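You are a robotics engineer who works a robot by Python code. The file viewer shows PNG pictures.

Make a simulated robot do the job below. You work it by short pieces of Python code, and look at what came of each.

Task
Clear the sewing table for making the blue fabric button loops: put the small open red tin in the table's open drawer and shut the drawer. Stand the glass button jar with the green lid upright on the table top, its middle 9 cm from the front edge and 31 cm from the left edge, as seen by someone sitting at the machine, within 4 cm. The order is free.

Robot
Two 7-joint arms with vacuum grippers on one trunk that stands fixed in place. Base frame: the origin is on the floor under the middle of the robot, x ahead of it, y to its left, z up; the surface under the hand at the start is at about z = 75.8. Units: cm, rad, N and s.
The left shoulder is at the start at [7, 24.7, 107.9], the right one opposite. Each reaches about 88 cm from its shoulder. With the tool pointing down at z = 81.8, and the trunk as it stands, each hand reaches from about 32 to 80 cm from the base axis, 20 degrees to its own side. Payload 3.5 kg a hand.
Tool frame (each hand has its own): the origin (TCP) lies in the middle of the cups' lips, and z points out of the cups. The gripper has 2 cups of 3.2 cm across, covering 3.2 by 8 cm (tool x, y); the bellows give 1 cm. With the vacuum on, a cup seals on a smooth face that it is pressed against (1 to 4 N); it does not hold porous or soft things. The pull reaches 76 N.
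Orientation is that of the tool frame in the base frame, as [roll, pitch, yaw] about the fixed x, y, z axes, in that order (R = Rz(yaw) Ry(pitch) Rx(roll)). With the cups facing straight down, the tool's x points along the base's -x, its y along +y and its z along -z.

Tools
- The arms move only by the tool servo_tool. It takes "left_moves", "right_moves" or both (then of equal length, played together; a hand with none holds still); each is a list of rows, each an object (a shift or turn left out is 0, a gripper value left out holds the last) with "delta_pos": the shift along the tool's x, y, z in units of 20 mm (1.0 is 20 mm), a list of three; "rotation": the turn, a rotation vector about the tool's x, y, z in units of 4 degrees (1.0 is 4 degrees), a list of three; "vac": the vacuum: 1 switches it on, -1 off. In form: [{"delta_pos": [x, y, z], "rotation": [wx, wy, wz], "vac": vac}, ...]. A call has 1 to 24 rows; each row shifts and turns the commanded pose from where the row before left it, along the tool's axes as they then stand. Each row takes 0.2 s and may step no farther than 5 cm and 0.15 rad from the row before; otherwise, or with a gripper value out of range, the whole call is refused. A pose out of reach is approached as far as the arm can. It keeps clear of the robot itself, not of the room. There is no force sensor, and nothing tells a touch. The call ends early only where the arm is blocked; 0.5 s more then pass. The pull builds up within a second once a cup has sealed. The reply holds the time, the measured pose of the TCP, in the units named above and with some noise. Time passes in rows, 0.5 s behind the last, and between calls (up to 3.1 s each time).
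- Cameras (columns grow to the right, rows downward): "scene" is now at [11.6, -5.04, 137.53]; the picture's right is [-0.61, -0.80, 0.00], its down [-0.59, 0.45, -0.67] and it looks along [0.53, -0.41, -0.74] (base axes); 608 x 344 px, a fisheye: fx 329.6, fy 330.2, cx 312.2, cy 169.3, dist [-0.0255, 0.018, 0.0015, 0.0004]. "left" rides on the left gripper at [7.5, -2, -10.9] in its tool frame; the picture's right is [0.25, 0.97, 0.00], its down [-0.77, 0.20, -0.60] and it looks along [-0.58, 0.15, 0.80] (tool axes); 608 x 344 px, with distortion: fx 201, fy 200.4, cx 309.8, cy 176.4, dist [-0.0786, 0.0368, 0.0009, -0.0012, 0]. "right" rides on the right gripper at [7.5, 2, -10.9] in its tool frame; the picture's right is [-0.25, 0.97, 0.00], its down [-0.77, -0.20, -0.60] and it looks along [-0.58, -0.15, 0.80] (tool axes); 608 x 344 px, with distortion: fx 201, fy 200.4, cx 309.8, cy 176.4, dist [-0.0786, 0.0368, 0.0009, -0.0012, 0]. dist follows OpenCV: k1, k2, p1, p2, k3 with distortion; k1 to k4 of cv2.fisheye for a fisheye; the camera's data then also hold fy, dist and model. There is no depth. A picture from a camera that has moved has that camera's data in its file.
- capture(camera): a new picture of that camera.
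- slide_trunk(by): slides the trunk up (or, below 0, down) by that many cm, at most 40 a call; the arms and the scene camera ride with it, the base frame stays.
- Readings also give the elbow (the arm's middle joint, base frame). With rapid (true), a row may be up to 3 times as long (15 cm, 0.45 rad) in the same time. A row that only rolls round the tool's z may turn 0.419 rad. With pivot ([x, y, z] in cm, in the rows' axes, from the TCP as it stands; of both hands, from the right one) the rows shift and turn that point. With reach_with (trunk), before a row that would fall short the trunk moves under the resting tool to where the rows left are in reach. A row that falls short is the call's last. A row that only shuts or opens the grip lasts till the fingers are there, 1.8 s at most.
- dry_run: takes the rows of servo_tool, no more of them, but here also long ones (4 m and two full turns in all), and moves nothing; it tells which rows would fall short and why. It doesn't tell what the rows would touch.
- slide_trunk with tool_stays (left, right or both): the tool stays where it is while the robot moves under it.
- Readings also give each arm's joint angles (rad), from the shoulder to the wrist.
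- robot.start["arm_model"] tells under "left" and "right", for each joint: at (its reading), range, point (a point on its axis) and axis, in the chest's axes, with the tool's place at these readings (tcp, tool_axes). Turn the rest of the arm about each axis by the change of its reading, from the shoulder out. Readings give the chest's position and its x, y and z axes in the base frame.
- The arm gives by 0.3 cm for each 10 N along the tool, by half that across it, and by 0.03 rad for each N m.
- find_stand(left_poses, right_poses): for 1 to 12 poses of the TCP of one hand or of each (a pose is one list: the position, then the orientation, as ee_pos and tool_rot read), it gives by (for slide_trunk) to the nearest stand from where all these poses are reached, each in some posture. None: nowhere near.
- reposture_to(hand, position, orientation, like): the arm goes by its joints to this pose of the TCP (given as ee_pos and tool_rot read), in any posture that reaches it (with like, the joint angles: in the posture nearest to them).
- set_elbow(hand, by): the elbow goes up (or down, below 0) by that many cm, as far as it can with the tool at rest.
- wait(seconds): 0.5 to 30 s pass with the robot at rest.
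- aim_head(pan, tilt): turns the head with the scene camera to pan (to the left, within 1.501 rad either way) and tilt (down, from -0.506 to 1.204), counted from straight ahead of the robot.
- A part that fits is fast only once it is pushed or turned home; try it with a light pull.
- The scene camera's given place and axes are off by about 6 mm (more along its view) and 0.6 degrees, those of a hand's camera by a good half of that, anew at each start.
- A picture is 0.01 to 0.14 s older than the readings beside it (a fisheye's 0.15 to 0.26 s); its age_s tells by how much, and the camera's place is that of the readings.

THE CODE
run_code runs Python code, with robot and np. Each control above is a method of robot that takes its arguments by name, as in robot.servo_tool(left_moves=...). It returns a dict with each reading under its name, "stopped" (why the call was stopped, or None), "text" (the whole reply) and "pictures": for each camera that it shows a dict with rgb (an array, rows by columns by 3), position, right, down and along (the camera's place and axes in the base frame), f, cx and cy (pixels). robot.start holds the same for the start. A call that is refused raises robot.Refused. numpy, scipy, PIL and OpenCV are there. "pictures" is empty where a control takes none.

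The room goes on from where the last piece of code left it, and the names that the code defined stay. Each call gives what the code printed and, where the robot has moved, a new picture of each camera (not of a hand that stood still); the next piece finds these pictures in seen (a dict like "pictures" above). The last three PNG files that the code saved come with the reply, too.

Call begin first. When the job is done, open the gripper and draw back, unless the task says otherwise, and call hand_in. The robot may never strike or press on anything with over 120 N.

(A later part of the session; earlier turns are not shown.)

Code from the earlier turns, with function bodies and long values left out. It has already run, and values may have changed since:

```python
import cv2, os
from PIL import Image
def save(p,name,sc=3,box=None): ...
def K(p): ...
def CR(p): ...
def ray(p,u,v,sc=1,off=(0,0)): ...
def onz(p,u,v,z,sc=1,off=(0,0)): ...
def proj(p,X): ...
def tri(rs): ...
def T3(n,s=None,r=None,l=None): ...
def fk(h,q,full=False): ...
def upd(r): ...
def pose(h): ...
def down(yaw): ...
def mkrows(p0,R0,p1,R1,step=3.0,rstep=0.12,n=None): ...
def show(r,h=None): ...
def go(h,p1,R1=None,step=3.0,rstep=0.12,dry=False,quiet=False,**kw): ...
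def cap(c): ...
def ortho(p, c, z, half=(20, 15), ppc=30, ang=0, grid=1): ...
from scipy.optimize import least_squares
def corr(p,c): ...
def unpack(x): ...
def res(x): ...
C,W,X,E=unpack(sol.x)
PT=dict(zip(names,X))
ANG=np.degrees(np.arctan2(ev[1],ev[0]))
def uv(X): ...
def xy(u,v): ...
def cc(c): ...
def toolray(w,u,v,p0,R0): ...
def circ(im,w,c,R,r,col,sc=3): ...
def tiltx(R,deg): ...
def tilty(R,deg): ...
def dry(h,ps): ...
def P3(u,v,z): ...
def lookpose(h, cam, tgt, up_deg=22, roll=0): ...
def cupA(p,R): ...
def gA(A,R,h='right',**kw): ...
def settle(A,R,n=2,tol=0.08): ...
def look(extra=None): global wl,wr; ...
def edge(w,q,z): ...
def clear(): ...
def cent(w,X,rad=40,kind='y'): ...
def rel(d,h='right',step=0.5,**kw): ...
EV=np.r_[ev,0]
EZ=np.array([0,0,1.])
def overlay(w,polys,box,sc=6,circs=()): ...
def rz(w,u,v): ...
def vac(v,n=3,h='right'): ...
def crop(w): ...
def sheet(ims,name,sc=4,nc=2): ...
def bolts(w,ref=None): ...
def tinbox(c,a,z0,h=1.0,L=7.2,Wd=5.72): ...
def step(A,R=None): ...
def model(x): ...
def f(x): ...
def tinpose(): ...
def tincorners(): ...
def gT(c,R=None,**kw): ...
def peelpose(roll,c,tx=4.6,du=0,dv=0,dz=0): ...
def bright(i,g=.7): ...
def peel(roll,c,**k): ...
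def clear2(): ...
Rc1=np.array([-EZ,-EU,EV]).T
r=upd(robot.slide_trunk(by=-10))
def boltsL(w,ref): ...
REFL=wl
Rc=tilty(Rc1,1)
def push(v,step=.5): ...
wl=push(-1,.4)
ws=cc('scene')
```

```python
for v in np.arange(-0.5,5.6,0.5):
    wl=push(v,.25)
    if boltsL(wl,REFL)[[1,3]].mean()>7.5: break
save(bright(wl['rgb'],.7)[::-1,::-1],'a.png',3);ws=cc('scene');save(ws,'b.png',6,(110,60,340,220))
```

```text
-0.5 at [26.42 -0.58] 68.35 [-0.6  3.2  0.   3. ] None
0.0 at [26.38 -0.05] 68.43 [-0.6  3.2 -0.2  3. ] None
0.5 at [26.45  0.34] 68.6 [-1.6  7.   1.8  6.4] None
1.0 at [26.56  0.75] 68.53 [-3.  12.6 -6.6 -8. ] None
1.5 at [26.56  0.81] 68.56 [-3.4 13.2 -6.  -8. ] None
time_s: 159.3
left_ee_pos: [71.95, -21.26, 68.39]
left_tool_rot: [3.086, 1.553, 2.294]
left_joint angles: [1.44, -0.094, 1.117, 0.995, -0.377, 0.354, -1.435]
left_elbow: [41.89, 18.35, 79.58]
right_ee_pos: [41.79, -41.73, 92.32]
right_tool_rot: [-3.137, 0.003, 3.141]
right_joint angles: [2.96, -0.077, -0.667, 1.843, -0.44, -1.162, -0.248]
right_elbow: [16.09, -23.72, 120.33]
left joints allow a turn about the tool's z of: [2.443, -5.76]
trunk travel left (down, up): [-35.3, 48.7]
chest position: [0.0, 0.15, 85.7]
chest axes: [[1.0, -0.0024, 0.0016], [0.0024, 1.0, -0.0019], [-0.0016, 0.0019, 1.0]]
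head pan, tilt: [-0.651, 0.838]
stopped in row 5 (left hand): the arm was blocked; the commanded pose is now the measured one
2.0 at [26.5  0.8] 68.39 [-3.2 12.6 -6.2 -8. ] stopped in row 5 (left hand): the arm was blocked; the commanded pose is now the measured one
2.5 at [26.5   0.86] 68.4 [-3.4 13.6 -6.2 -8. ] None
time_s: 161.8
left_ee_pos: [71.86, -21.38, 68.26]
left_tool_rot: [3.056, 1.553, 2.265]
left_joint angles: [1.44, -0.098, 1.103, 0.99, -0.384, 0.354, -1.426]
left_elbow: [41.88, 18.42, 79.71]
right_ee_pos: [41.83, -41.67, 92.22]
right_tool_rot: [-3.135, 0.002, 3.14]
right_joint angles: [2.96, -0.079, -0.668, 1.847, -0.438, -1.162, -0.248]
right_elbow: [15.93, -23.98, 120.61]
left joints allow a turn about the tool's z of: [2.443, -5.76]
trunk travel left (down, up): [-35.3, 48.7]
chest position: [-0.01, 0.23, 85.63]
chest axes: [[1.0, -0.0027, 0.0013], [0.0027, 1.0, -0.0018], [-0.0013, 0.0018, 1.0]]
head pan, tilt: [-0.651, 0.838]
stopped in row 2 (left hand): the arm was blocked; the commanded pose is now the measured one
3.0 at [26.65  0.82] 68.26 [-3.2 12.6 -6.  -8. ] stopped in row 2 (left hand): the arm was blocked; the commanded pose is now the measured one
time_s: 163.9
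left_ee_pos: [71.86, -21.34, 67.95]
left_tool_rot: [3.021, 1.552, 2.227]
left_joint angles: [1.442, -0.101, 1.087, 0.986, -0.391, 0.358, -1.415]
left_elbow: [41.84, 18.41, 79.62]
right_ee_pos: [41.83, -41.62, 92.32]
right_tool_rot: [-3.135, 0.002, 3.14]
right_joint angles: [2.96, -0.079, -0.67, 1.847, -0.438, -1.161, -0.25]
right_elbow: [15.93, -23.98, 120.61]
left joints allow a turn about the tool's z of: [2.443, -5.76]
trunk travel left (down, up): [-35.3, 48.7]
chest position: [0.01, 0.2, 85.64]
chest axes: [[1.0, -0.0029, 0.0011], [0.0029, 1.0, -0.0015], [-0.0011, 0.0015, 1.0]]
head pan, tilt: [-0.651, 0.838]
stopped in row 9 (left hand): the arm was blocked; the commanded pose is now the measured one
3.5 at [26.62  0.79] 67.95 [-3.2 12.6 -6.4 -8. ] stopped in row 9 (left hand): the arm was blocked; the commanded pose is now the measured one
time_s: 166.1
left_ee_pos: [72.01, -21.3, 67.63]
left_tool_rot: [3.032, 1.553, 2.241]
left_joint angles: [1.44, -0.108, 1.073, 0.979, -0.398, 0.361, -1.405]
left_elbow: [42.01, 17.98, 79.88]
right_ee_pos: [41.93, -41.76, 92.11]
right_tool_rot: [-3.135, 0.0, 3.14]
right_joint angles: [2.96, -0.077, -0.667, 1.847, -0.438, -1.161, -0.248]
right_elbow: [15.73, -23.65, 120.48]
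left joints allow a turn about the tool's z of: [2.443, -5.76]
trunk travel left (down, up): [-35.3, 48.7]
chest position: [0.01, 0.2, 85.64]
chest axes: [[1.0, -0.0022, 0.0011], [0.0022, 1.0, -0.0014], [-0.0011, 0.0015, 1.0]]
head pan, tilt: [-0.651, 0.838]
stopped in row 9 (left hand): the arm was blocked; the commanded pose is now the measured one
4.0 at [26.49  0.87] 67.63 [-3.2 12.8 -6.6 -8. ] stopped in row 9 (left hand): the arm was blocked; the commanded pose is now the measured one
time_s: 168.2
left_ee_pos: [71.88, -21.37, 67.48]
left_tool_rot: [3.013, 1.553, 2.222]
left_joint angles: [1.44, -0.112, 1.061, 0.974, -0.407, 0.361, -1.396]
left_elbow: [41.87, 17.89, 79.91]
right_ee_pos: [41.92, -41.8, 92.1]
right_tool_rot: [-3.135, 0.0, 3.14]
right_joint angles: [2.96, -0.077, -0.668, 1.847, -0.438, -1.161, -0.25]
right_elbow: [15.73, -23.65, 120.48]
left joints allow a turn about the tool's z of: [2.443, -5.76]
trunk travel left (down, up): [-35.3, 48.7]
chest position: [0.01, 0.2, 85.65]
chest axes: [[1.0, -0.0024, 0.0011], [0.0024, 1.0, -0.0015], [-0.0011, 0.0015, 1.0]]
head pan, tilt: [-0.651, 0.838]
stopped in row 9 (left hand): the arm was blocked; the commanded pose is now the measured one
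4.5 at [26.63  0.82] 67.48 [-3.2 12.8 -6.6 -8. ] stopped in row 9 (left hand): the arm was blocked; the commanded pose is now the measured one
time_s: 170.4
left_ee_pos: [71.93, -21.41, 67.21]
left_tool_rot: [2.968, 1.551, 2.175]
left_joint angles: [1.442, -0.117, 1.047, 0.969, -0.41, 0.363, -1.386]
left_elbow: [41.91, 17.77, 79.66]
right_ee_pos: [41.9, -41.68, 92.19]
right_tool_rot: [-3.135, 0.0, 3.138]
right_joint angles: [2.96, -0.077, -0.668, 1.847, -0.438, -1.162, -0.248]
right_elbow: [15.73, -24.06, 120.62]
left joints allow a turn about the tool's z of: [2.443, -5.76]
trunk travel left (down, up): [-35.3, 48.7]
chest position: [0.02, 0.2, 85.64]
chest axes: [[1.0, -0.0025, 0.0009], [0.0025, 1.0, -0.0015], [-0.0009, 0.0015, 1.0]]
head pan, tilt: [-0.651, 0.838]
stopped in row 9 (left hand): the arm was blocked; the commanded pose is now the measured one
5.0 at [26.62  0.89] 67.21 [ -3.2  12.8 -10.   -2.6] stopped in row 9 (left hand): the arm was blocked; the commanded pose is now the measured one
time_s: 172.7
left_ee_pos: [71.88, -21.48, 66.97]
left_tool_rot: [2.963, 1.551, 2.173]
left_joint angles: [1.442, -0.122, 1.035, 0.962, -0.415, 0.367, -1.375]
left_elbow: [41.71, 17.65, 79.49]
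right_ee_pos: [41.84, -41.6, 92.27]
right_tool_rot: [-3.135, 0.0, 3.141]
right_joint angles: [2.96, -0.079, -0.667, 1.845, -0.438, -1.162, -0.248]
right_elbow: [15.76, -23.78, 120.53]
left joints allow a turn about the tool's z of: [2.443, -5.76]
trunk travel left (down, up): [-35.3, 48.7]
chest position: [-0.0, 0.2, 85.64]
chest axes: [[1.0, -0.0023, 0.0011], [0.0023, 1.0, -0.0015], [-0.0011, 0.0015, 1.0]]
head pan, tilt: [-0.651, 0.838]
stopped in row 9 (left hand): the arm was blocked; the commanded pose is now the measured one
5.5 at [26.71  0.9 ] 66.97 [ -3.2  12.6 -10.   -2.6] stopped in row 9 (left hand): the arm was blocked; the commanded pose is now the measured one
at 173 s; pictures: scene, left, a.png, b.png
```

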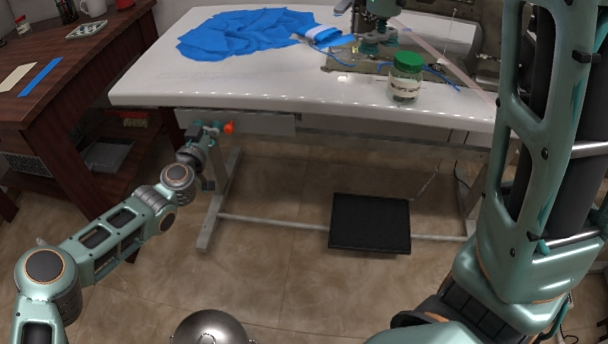

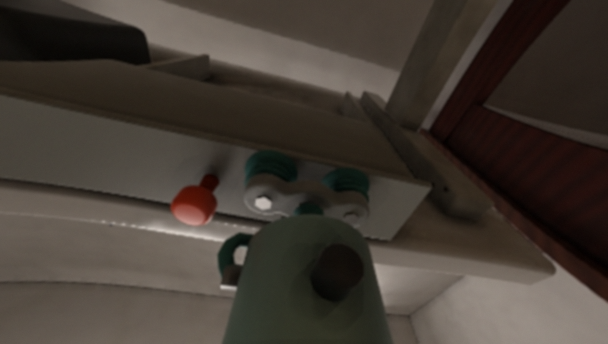

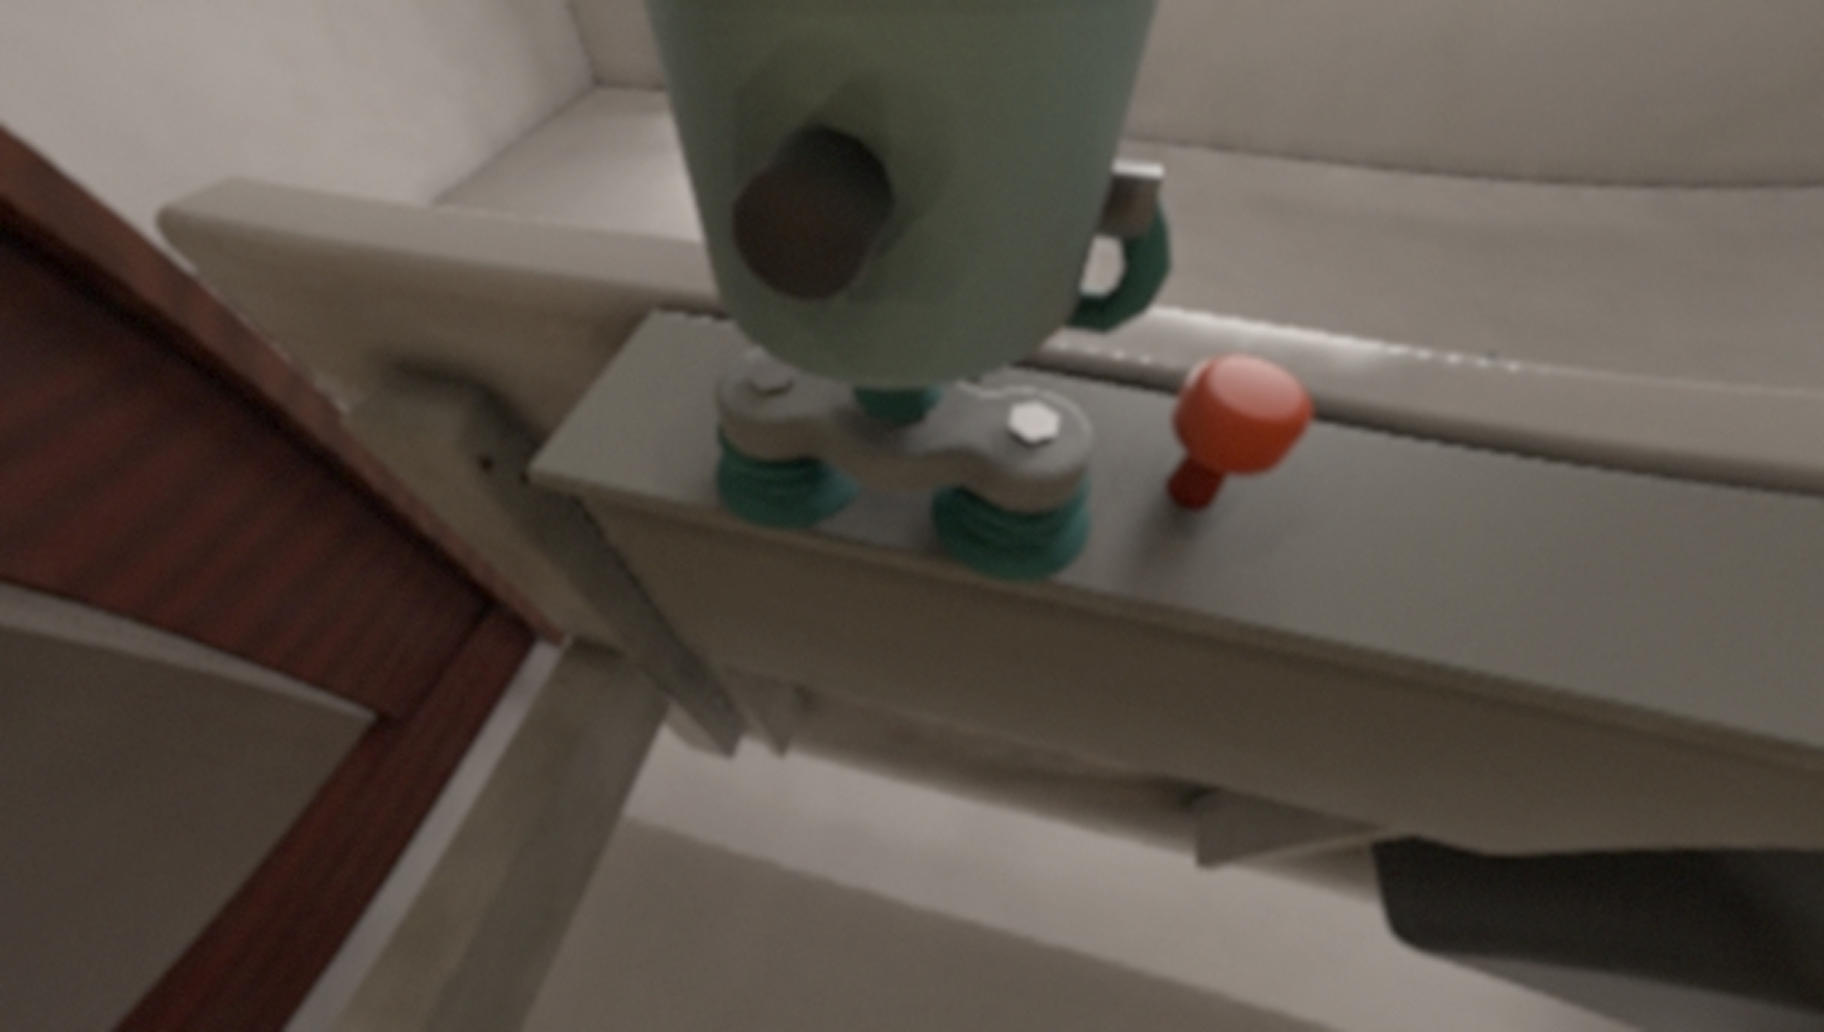

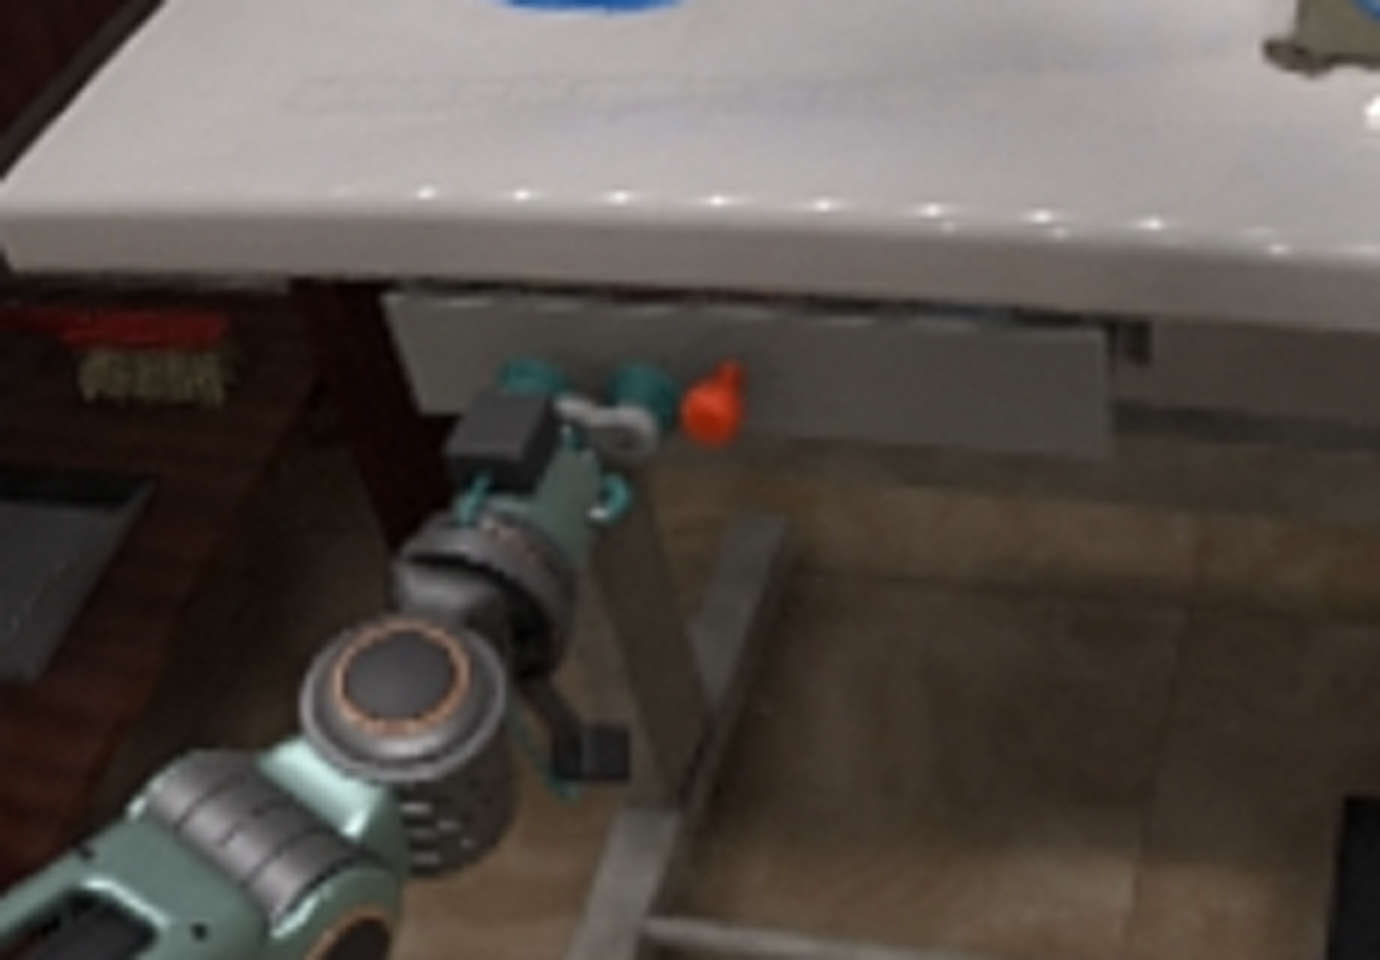

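```python
p,R=pose('left')
go('left',p-3*EV,step=.5)
go('left',P3(26.5,-12,68.5),Rc,step=1.5)
wl=cc('left');save(bright(wl['rgb'],.7)[::-1,::-1],'a.png',3);ws=cc('scene');save(ws,'b.png',6,(110,60,340,220));wr=cc('right');save(wr,'c.png',3)
```

```text
t 174.2 stopped None chest 85.81
left [69.96, -19.58, 66.87] [3.136, 1.551, 2.348] q [1.473, -0.049, 1.011, 1.126, -0.457, 0.443, -1.407] elb [42.17, 20.27, 80.88]
t 176.1 stopped None chest 85.94
left [62.95, -12.21, 68.29] [-3.137, 1.55, 2.362] q [1.566, 0.194, 0.942, 1.616, -0.627, 0.627, -1.595] elb [42.52, 28.96, 83.95]
at 176 s; pictures: scene, left, a.png, b.png, c.png
```

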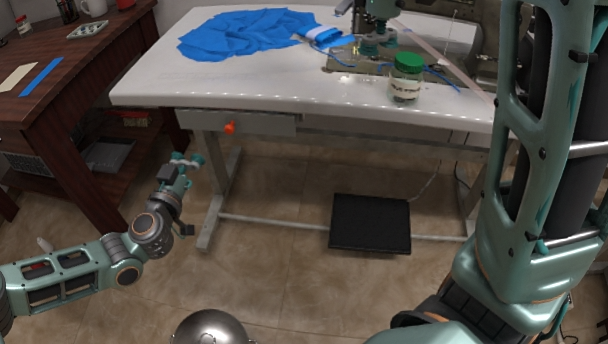

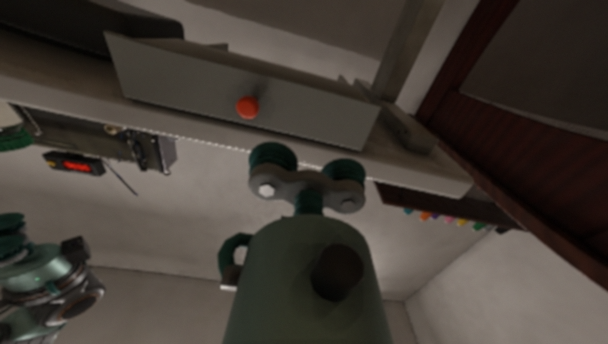

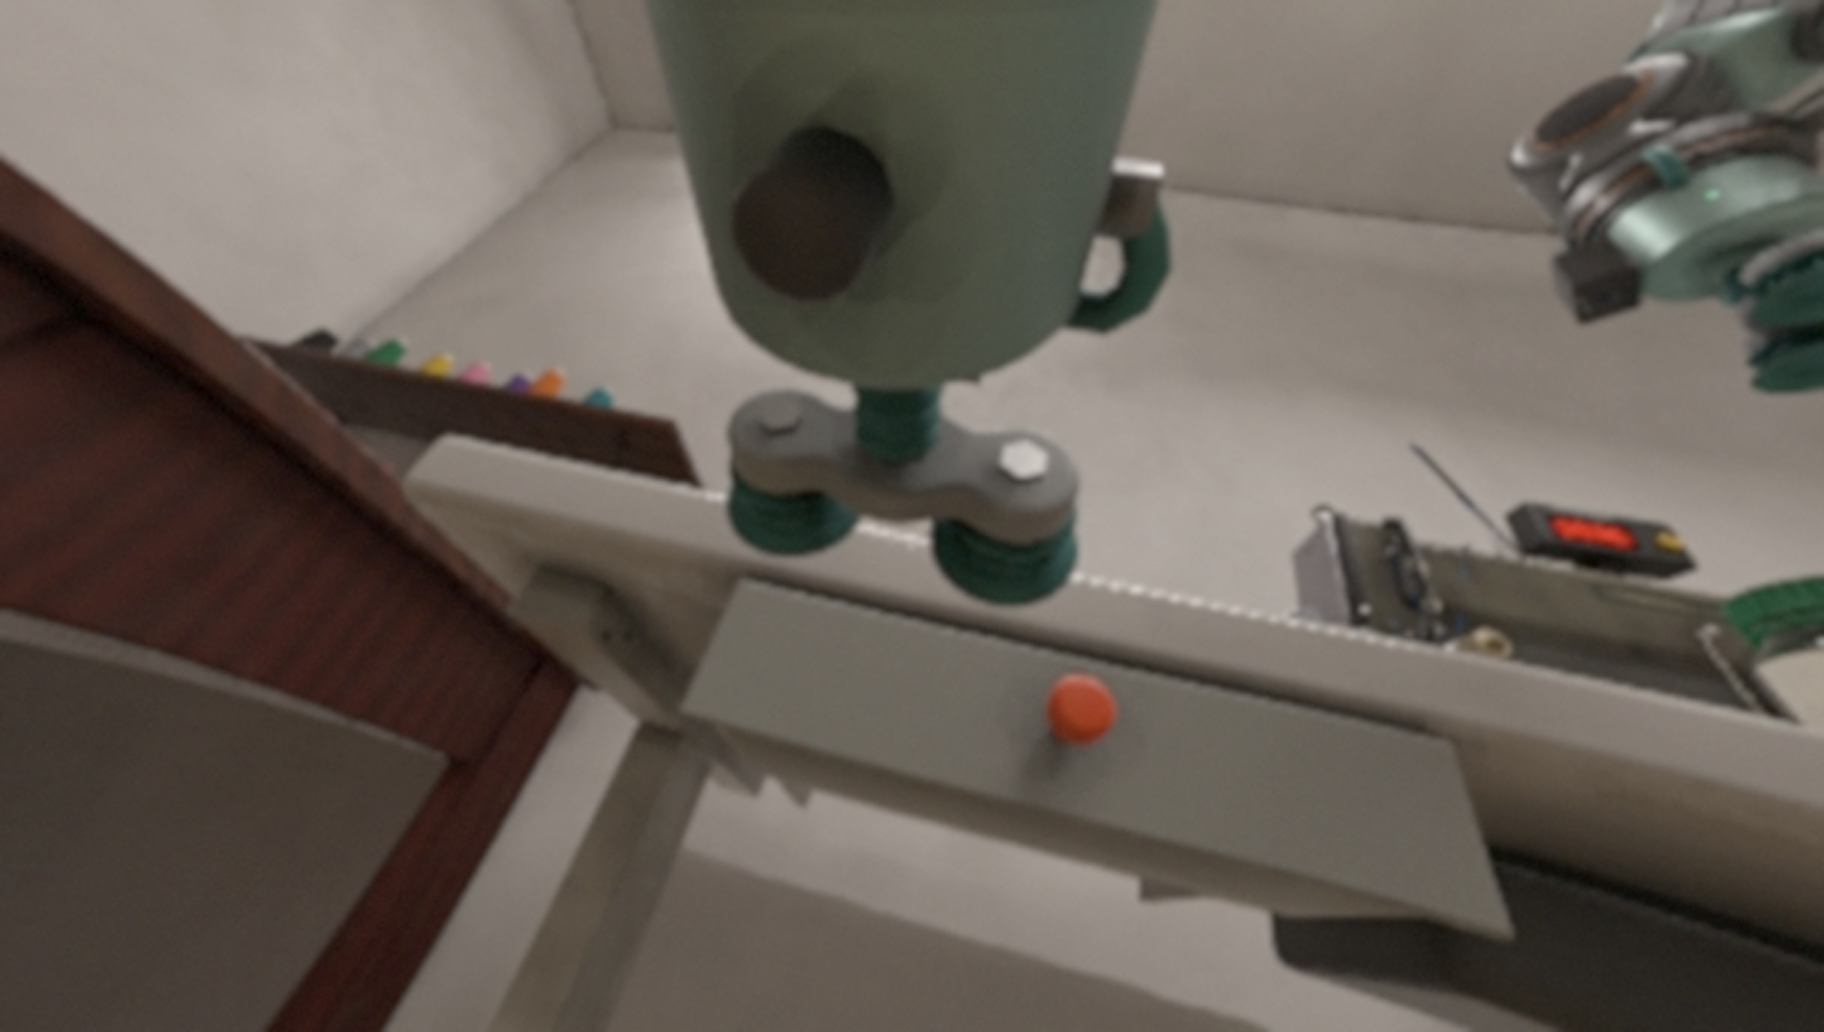

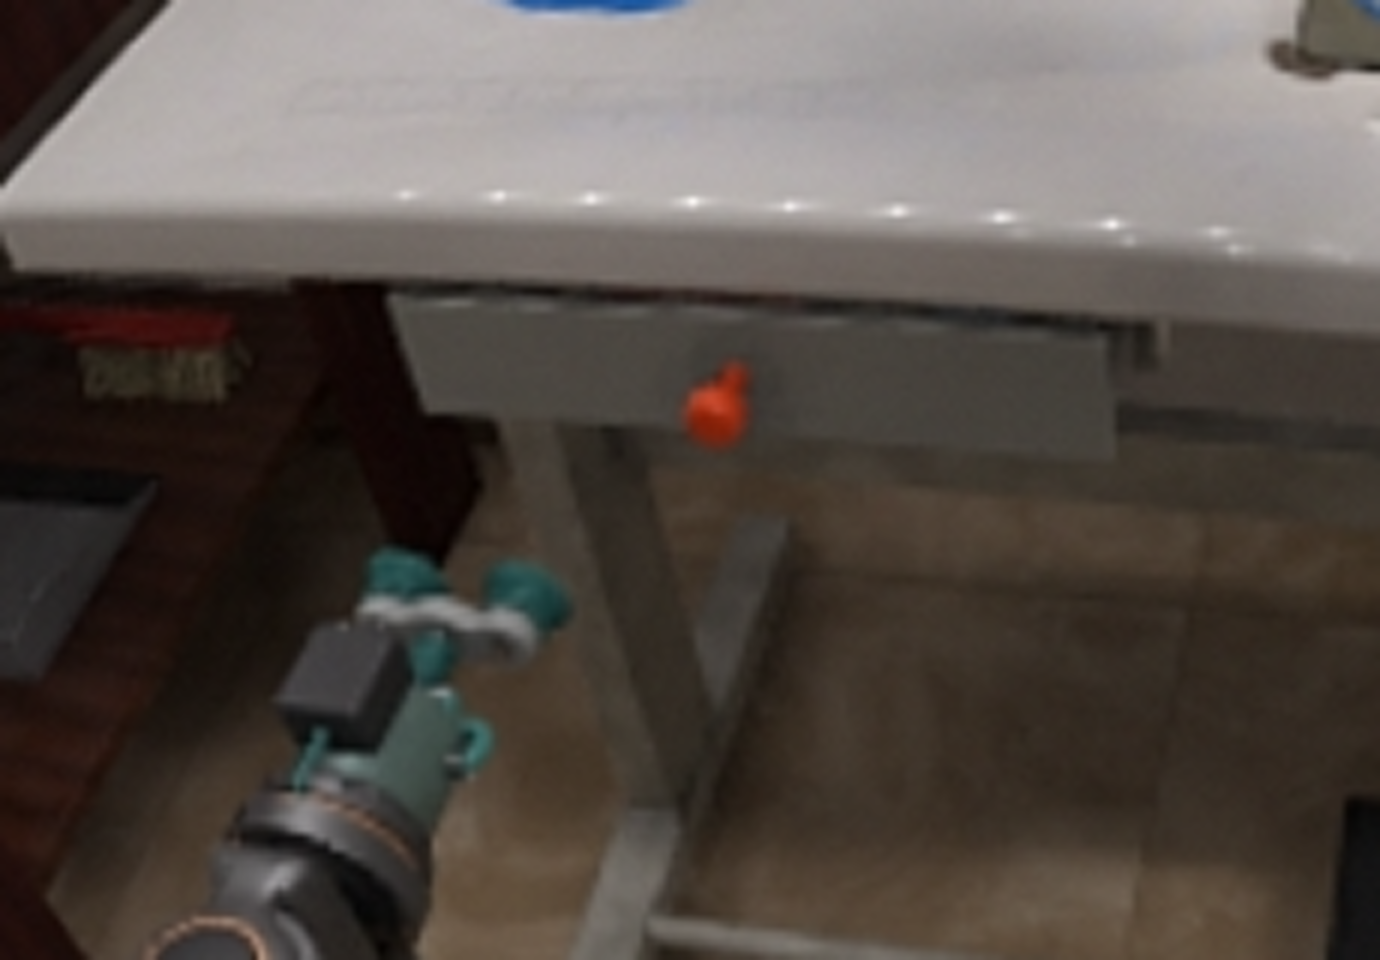

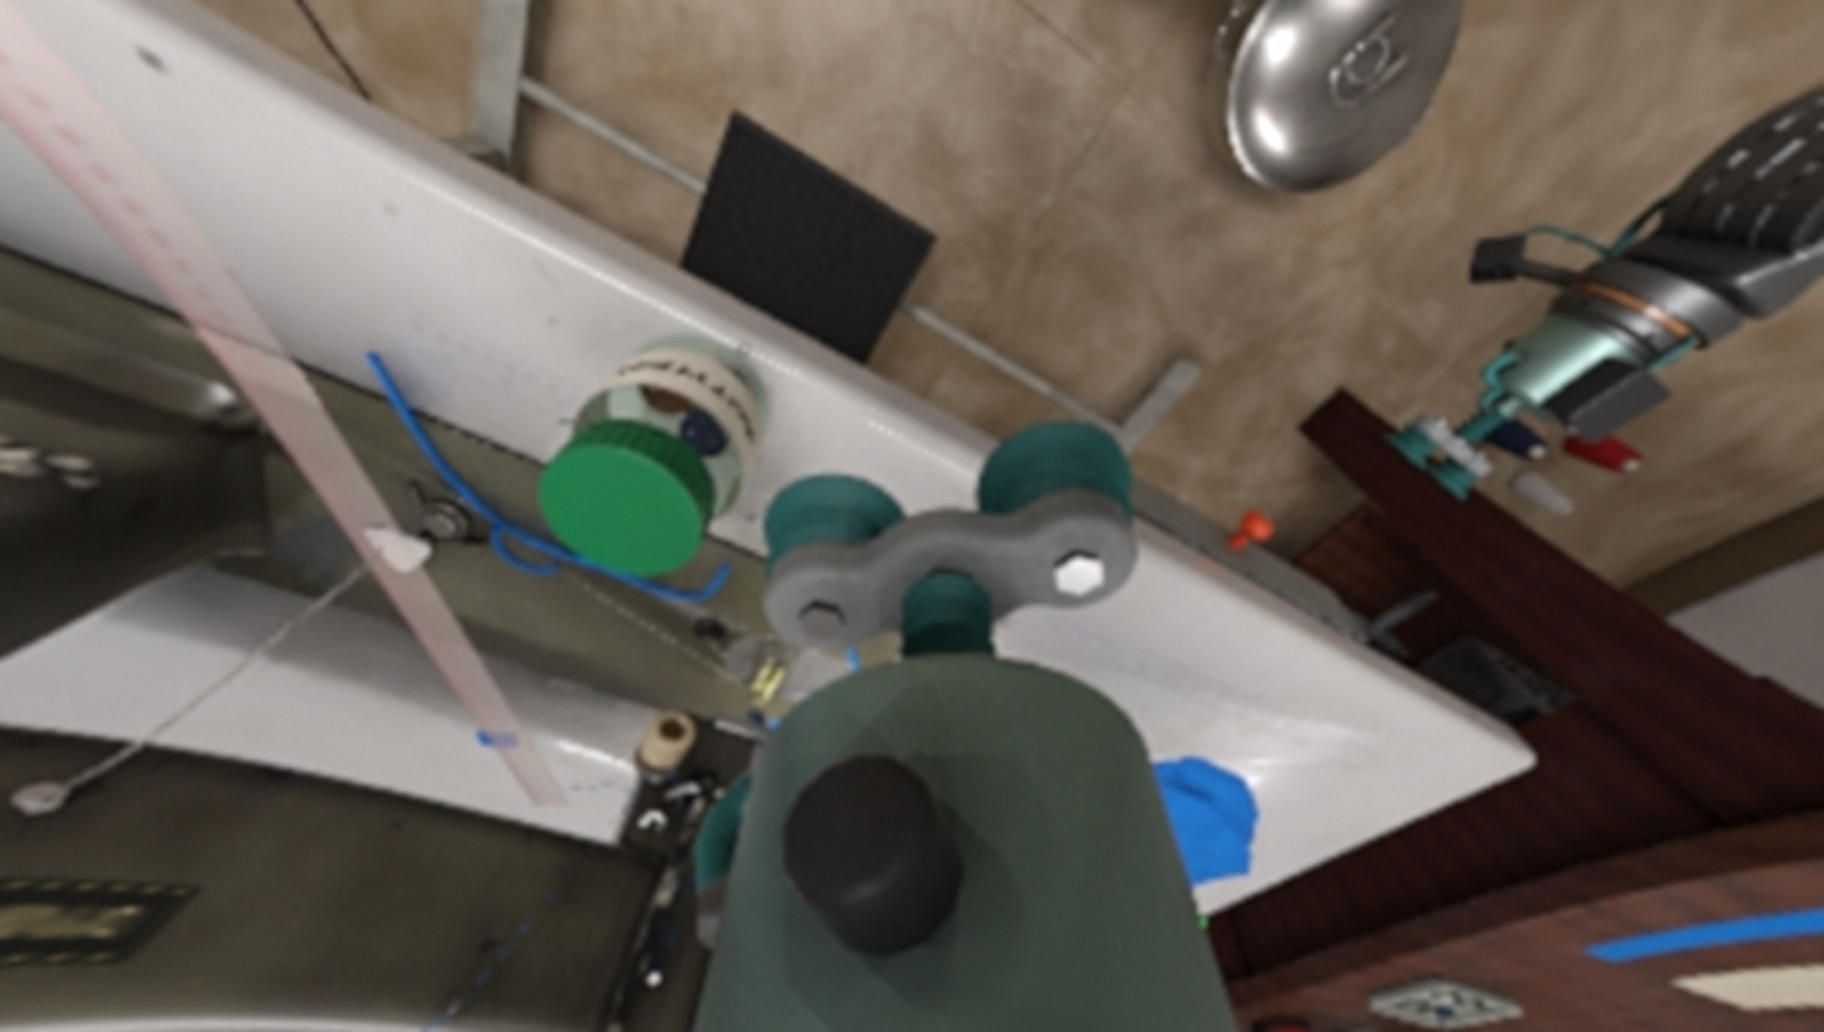

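```python
wj1=wr;sj1=ws
go('left',P3(26.5,-18,72),Rc,step=2,quiet=True)
r=upd(robot.slide_trunk(by=20));show(r)
wj2=cc('right');sj2=cc('scene')
def lidpts(w,X):
    im=cv2.resize(w['rgb'],None,fx=4,fy=4,interpolation=cv2.INTER_CUBIC).astype(int);g=im[...,1]-im[...,0]
    q=np.round((proj(w,X)[0]+.5)*4-.5).astype(int);c=np.median(g[q[1]-8:q[1]+8,q[0]-8:q[0]+8])
    m=((g>.78*c)&(im[...,1]-im[...,2]>20)).astype('u1');m=cv2.morphologyEx(m,cv2.MORPH_OPEN,np.ones((7,7),'u1'))
    n,lab=cv2.connectedComponents(m);m=(lab==lab[q[1],q[0]]).astype('u1')
    ct=max(cv2.findContours(m,cv2.RETR_EXTERNAL,cv2.CHAIN_APPROX_NONE)[0],key=len)[:,0];ct=ct[::max(1,len(ct)//40)]
    return [ray(w,u,v,4) for u,v in ct]
def fitlid(ws_,X):
    L=[lidpts(w,X) for w in ws_]
    def f(x): return np.concatenate([[np.linalg.norm((o+d*(x[2]-o[2])/d[2])[:2]-x[:2])-x[3] for o,d in l] for l in L])
    s=least_squares(f,np.r_[X,3],loss='soft_l1',f_scale=.1);print(s.x,np.std(s.fun));return s.x
fitlid([W['r0'],wj1,wj2,sj1,W['s0']],PT['lid']);LID=fitlid([W['r0'],wj1,wj2,W['r5']],PT['lid']);print(uv(LID))
X_,e_=tri([ray(wj1,668,738,3),ray(W['r0'],660,535,3),ray(W['s0'],1113,316,3)]);print('spool',X_,uv(X_),e_)
X_,e_=tri([ray(wj1,40,797,3),ray(W['r0'],143,503,3),ray(W['s0'],1307,270,3)]);print('arm face',X_,uv(X_),e_)
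save(wj2,'a.png',3);save(sj2,'b.png',3)
```

```text
t 180.3 stopped None chest 105.6
left [58.63, -7.77, 91.96] [3.138, 1.551, 2.351] q [1.663, 0.337, 0.922, 1.899, -0.679, 0.709, -1.689] elb [41.5, 34.09, 106.78]
right [41.96, -41.71, 112.09] [-3.139, 0.003, -3.137] q [2.96, -0.079, -0.67, 1.843, -0.445, -1.164, -0.244] elb [15.8, -23.82, 139.97]
[ 43.74 -53.88  85.42   2.64] 0.11660882795468172
[ 43.78 -53.77  85.59   2.67] 0.09985331274303312
[69.4   3.96]
spool [ 55.03 -57.78  86.91] [64.26 14.75] [0.06 0.03 0.08]
arm face [ 45.25 -71.07  92.64] [80.56 17.26] [0.03 0.11 0.13]
at 180 s; pictures: scene, right, left, a.png, b.png
```

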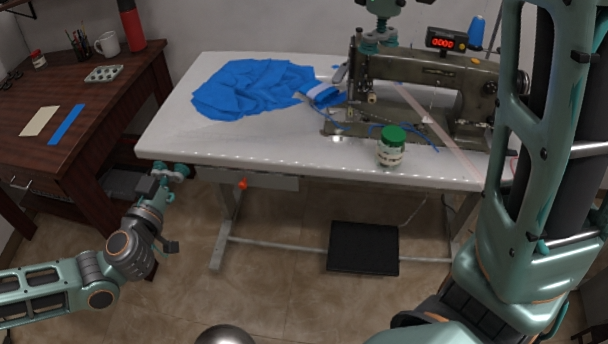

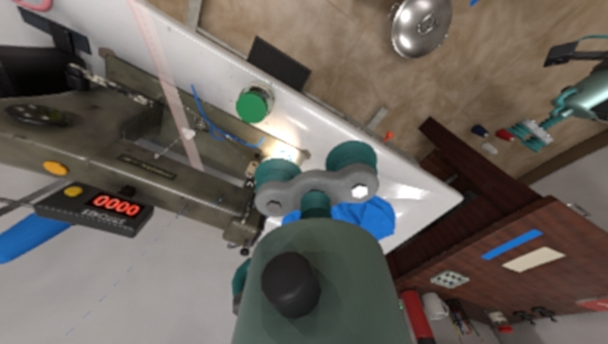

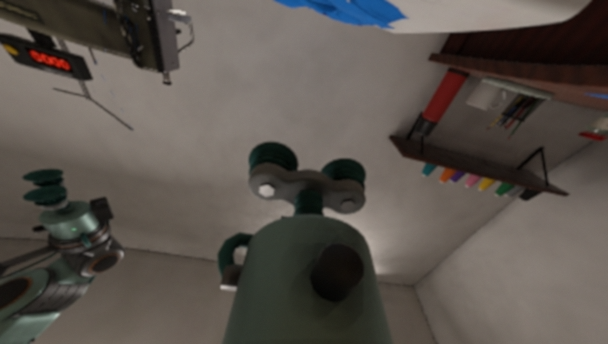

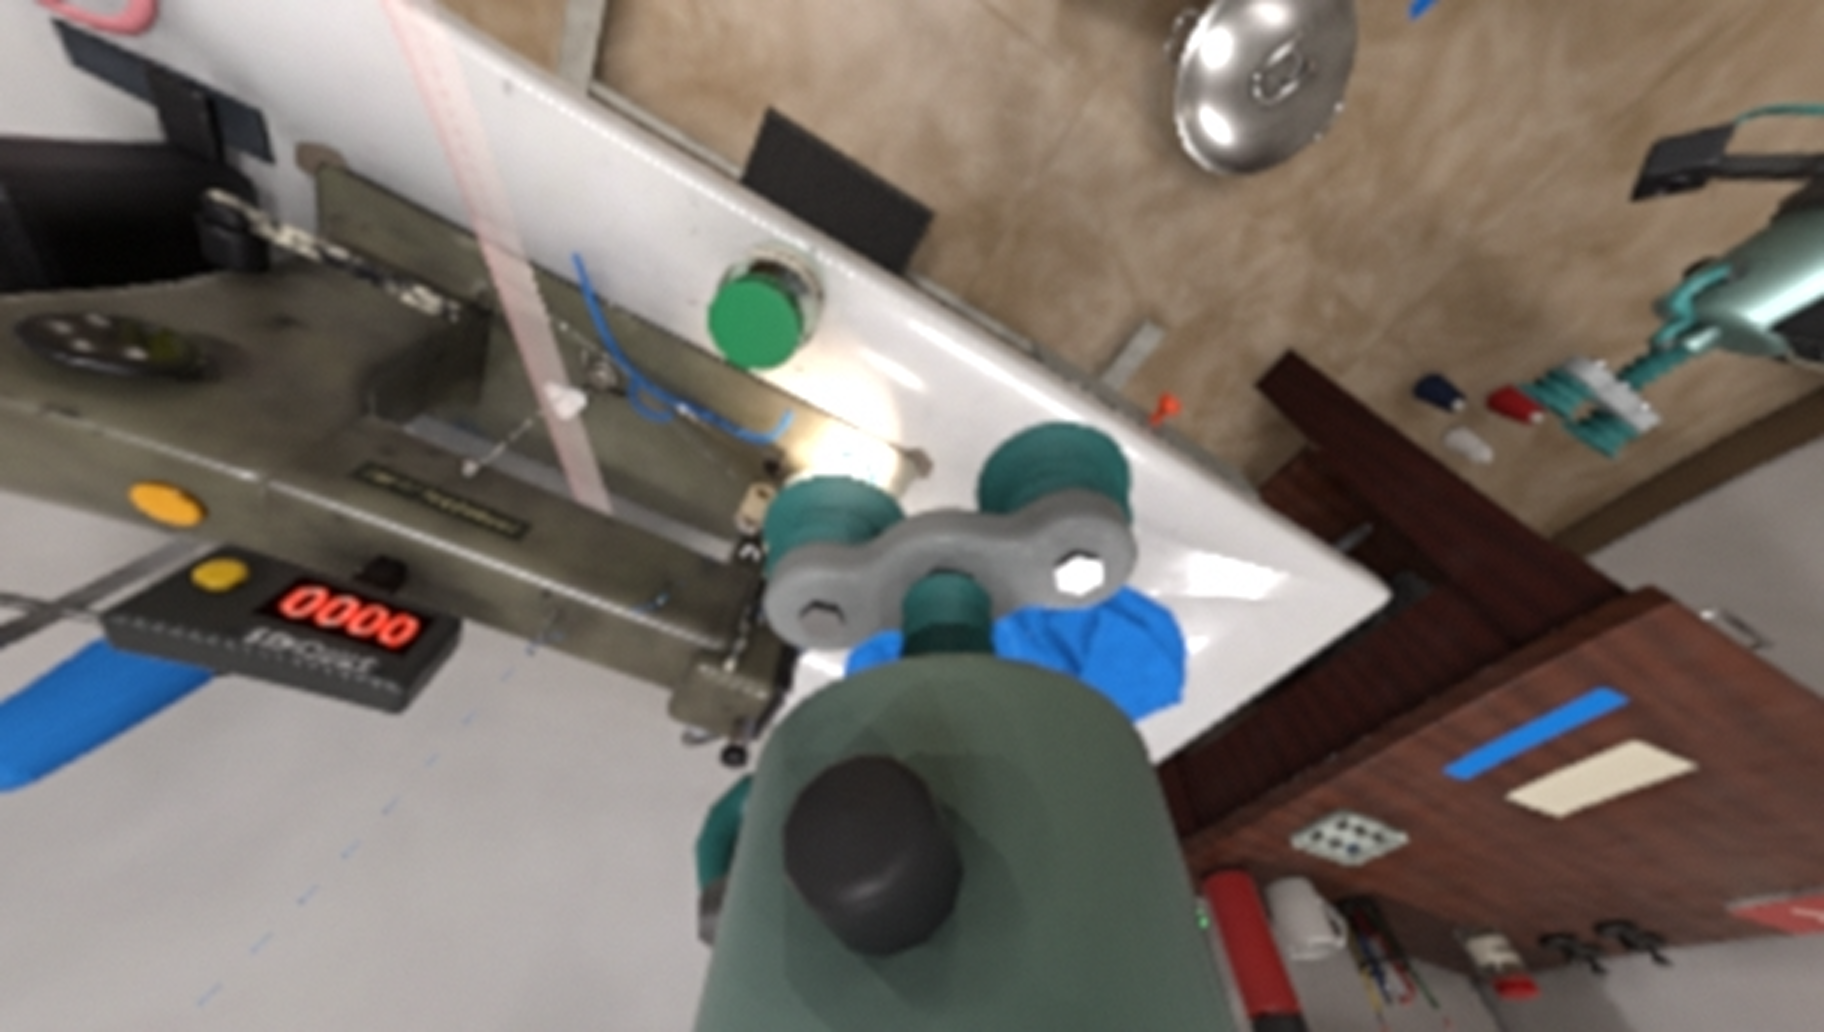

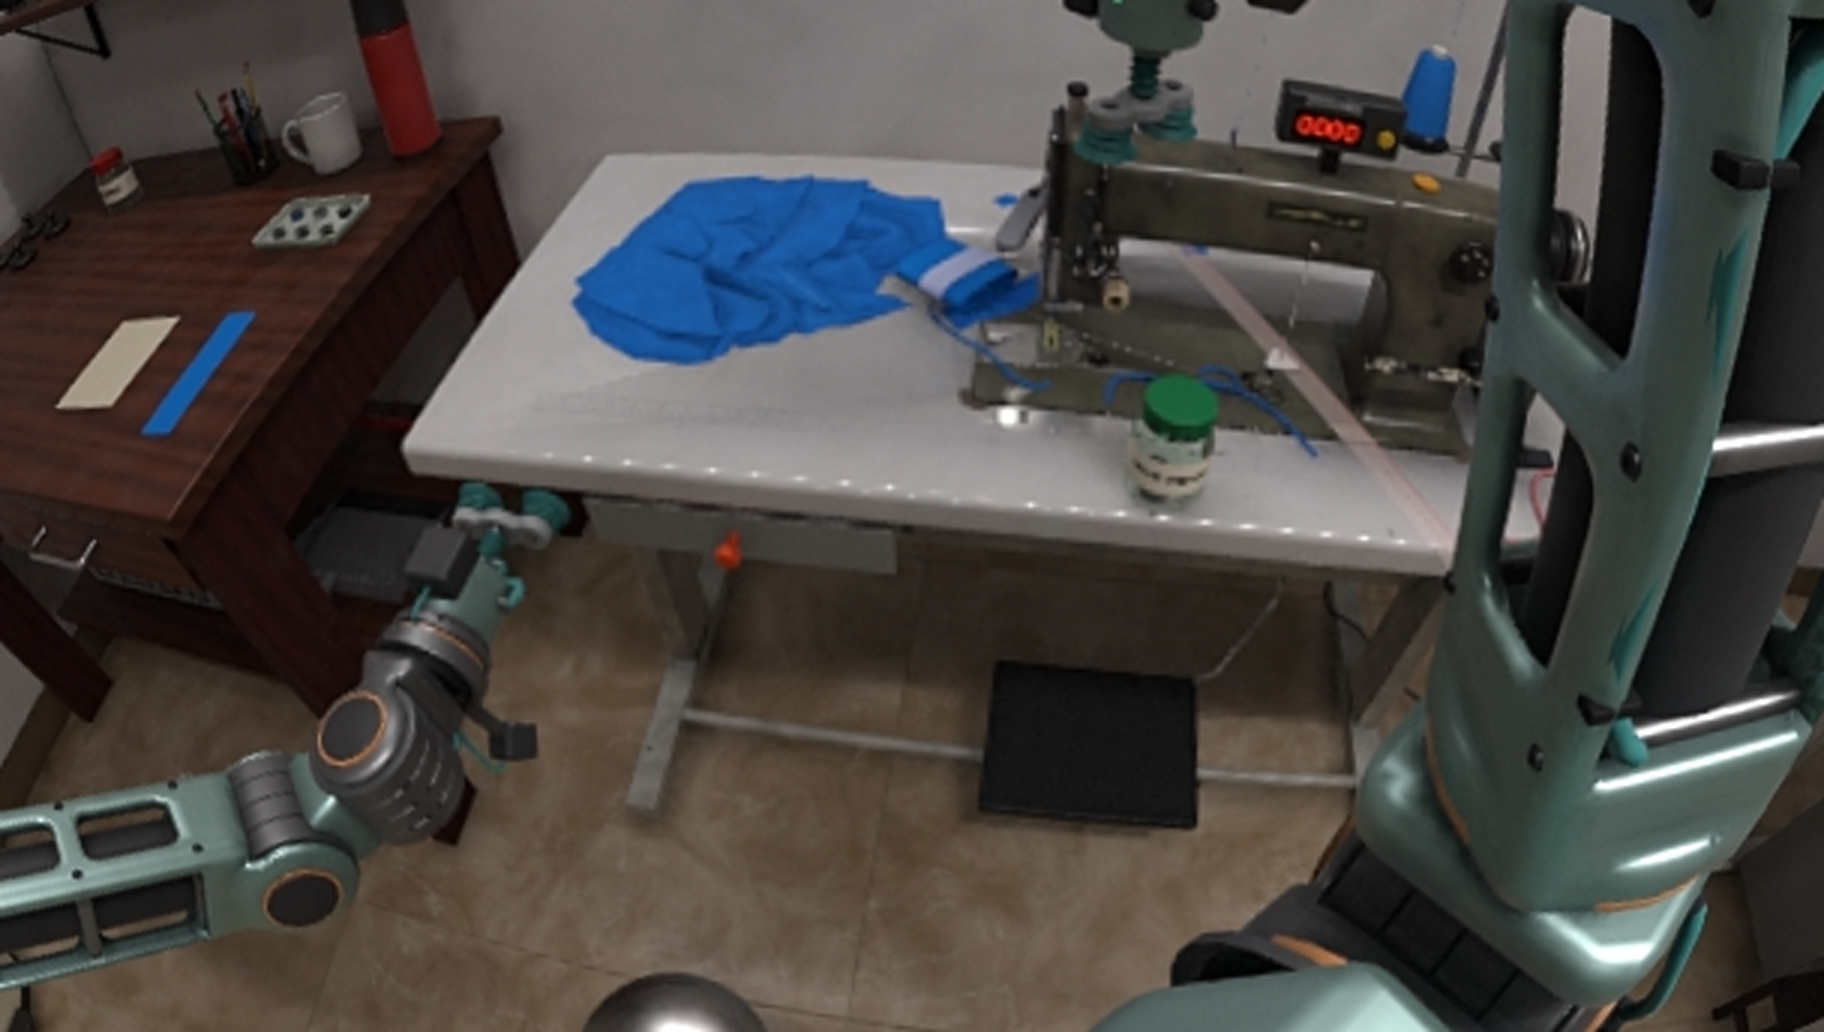

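```python
Rj=down(ANG+180);LID=np.array([43.76,-53.8,85.5])
def jp(c,dz=0): return np.array(c)-1.95*Rj[:,1]+dz*EZ
DEST=P3(30.5,9,85.5);print(DEST)
print(dry('right',[(jp(LID,14),Rj),(jp(LID),Rj),(jp(LID,3),Rj),(jp(P3(45,5,85.5),3),Rj),(jp(DEST,3),Rj),(jp(DEST,-.5),Rj)]))
p,R=lookpose('left',P3(22,-28,90),P3(50,5,81),20,180);print(uv(p),p);go('left',p,R)
go('right',P3(68,-2,102),Rj,step=2.5)
go('right',jp(LID,8),Rj,step=2);wj3=cc('right')
go('right',jp(LID,3),Rj,step=1);go('right',jp(LID,3),Rj);wr=cc('right');wl=cc('left')
p,R=pose('right');A=cupA(p,R)
cs=[(LID,np.eye(3),2.67,(255,255,0)),(np.r_[A[:2],85.5],np.eye(3),1.6,(255,255,255))]
Image.fromarray(np.vstack([overlay(w,[],(220,50,440,200),5,cs) for w in(wj3,wr)])).save('a.png');save(bright(wl['rgb'],.7)[::-1,::-1],'b.png',3)
```

```text
[ 74.9 -29.9  85.5]
every row is in reach
[ 30.55 -17.96] [ 55.85 -10.83  91.59]
t 182.3 stopped None chest 105.78
left [55.78, -10.99, 91.5] [2.711, 1.008, 1.148] q [1.997, 0.213, 0.794, 1.649, -0.251, -0.251, -1.546] elb [40.09, 30.11, 118.45]
t 184.2 stopped None chest 105.78
right [40.54, -48.38, 102.07] [-3.136, 0.0, 2.349] q [2.847, 0.077, -0.712, 1.951, -0.209, -0.906, 0.253] elb [19.58, -29.65, 138.73]
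t 186.1 stopped None chest 105.78
right [42.48, -55.36, 93.3] [3.138, -0.003, 2.36] q [2.632, 0.283, -0.742, 1.817, -0.213, -0.759, 0.157] elb [25.52, -36.74, 133.98]
t 187.4 stopped None chest 105.78
right [42.2, -55.14, 88.6] [3.139, 0.003, 2.351] q [2.557, 0.321, -0.71, 1.848, -0.204, -0.637, 0.161] elb [27.22, -37.85, 132.25]
t 188.0 stopped None chest 105.78
right [42.46, -55.1, 88.44] [-3.136, -0.004, 2.351] q [2.545, 0.321, -0.703, 1.834, -0.201, -0.649, 0.166] elb [27.96, -37.97, 131.93]
at 188 s; pictures: scene, right, left, a.png, b.png
```

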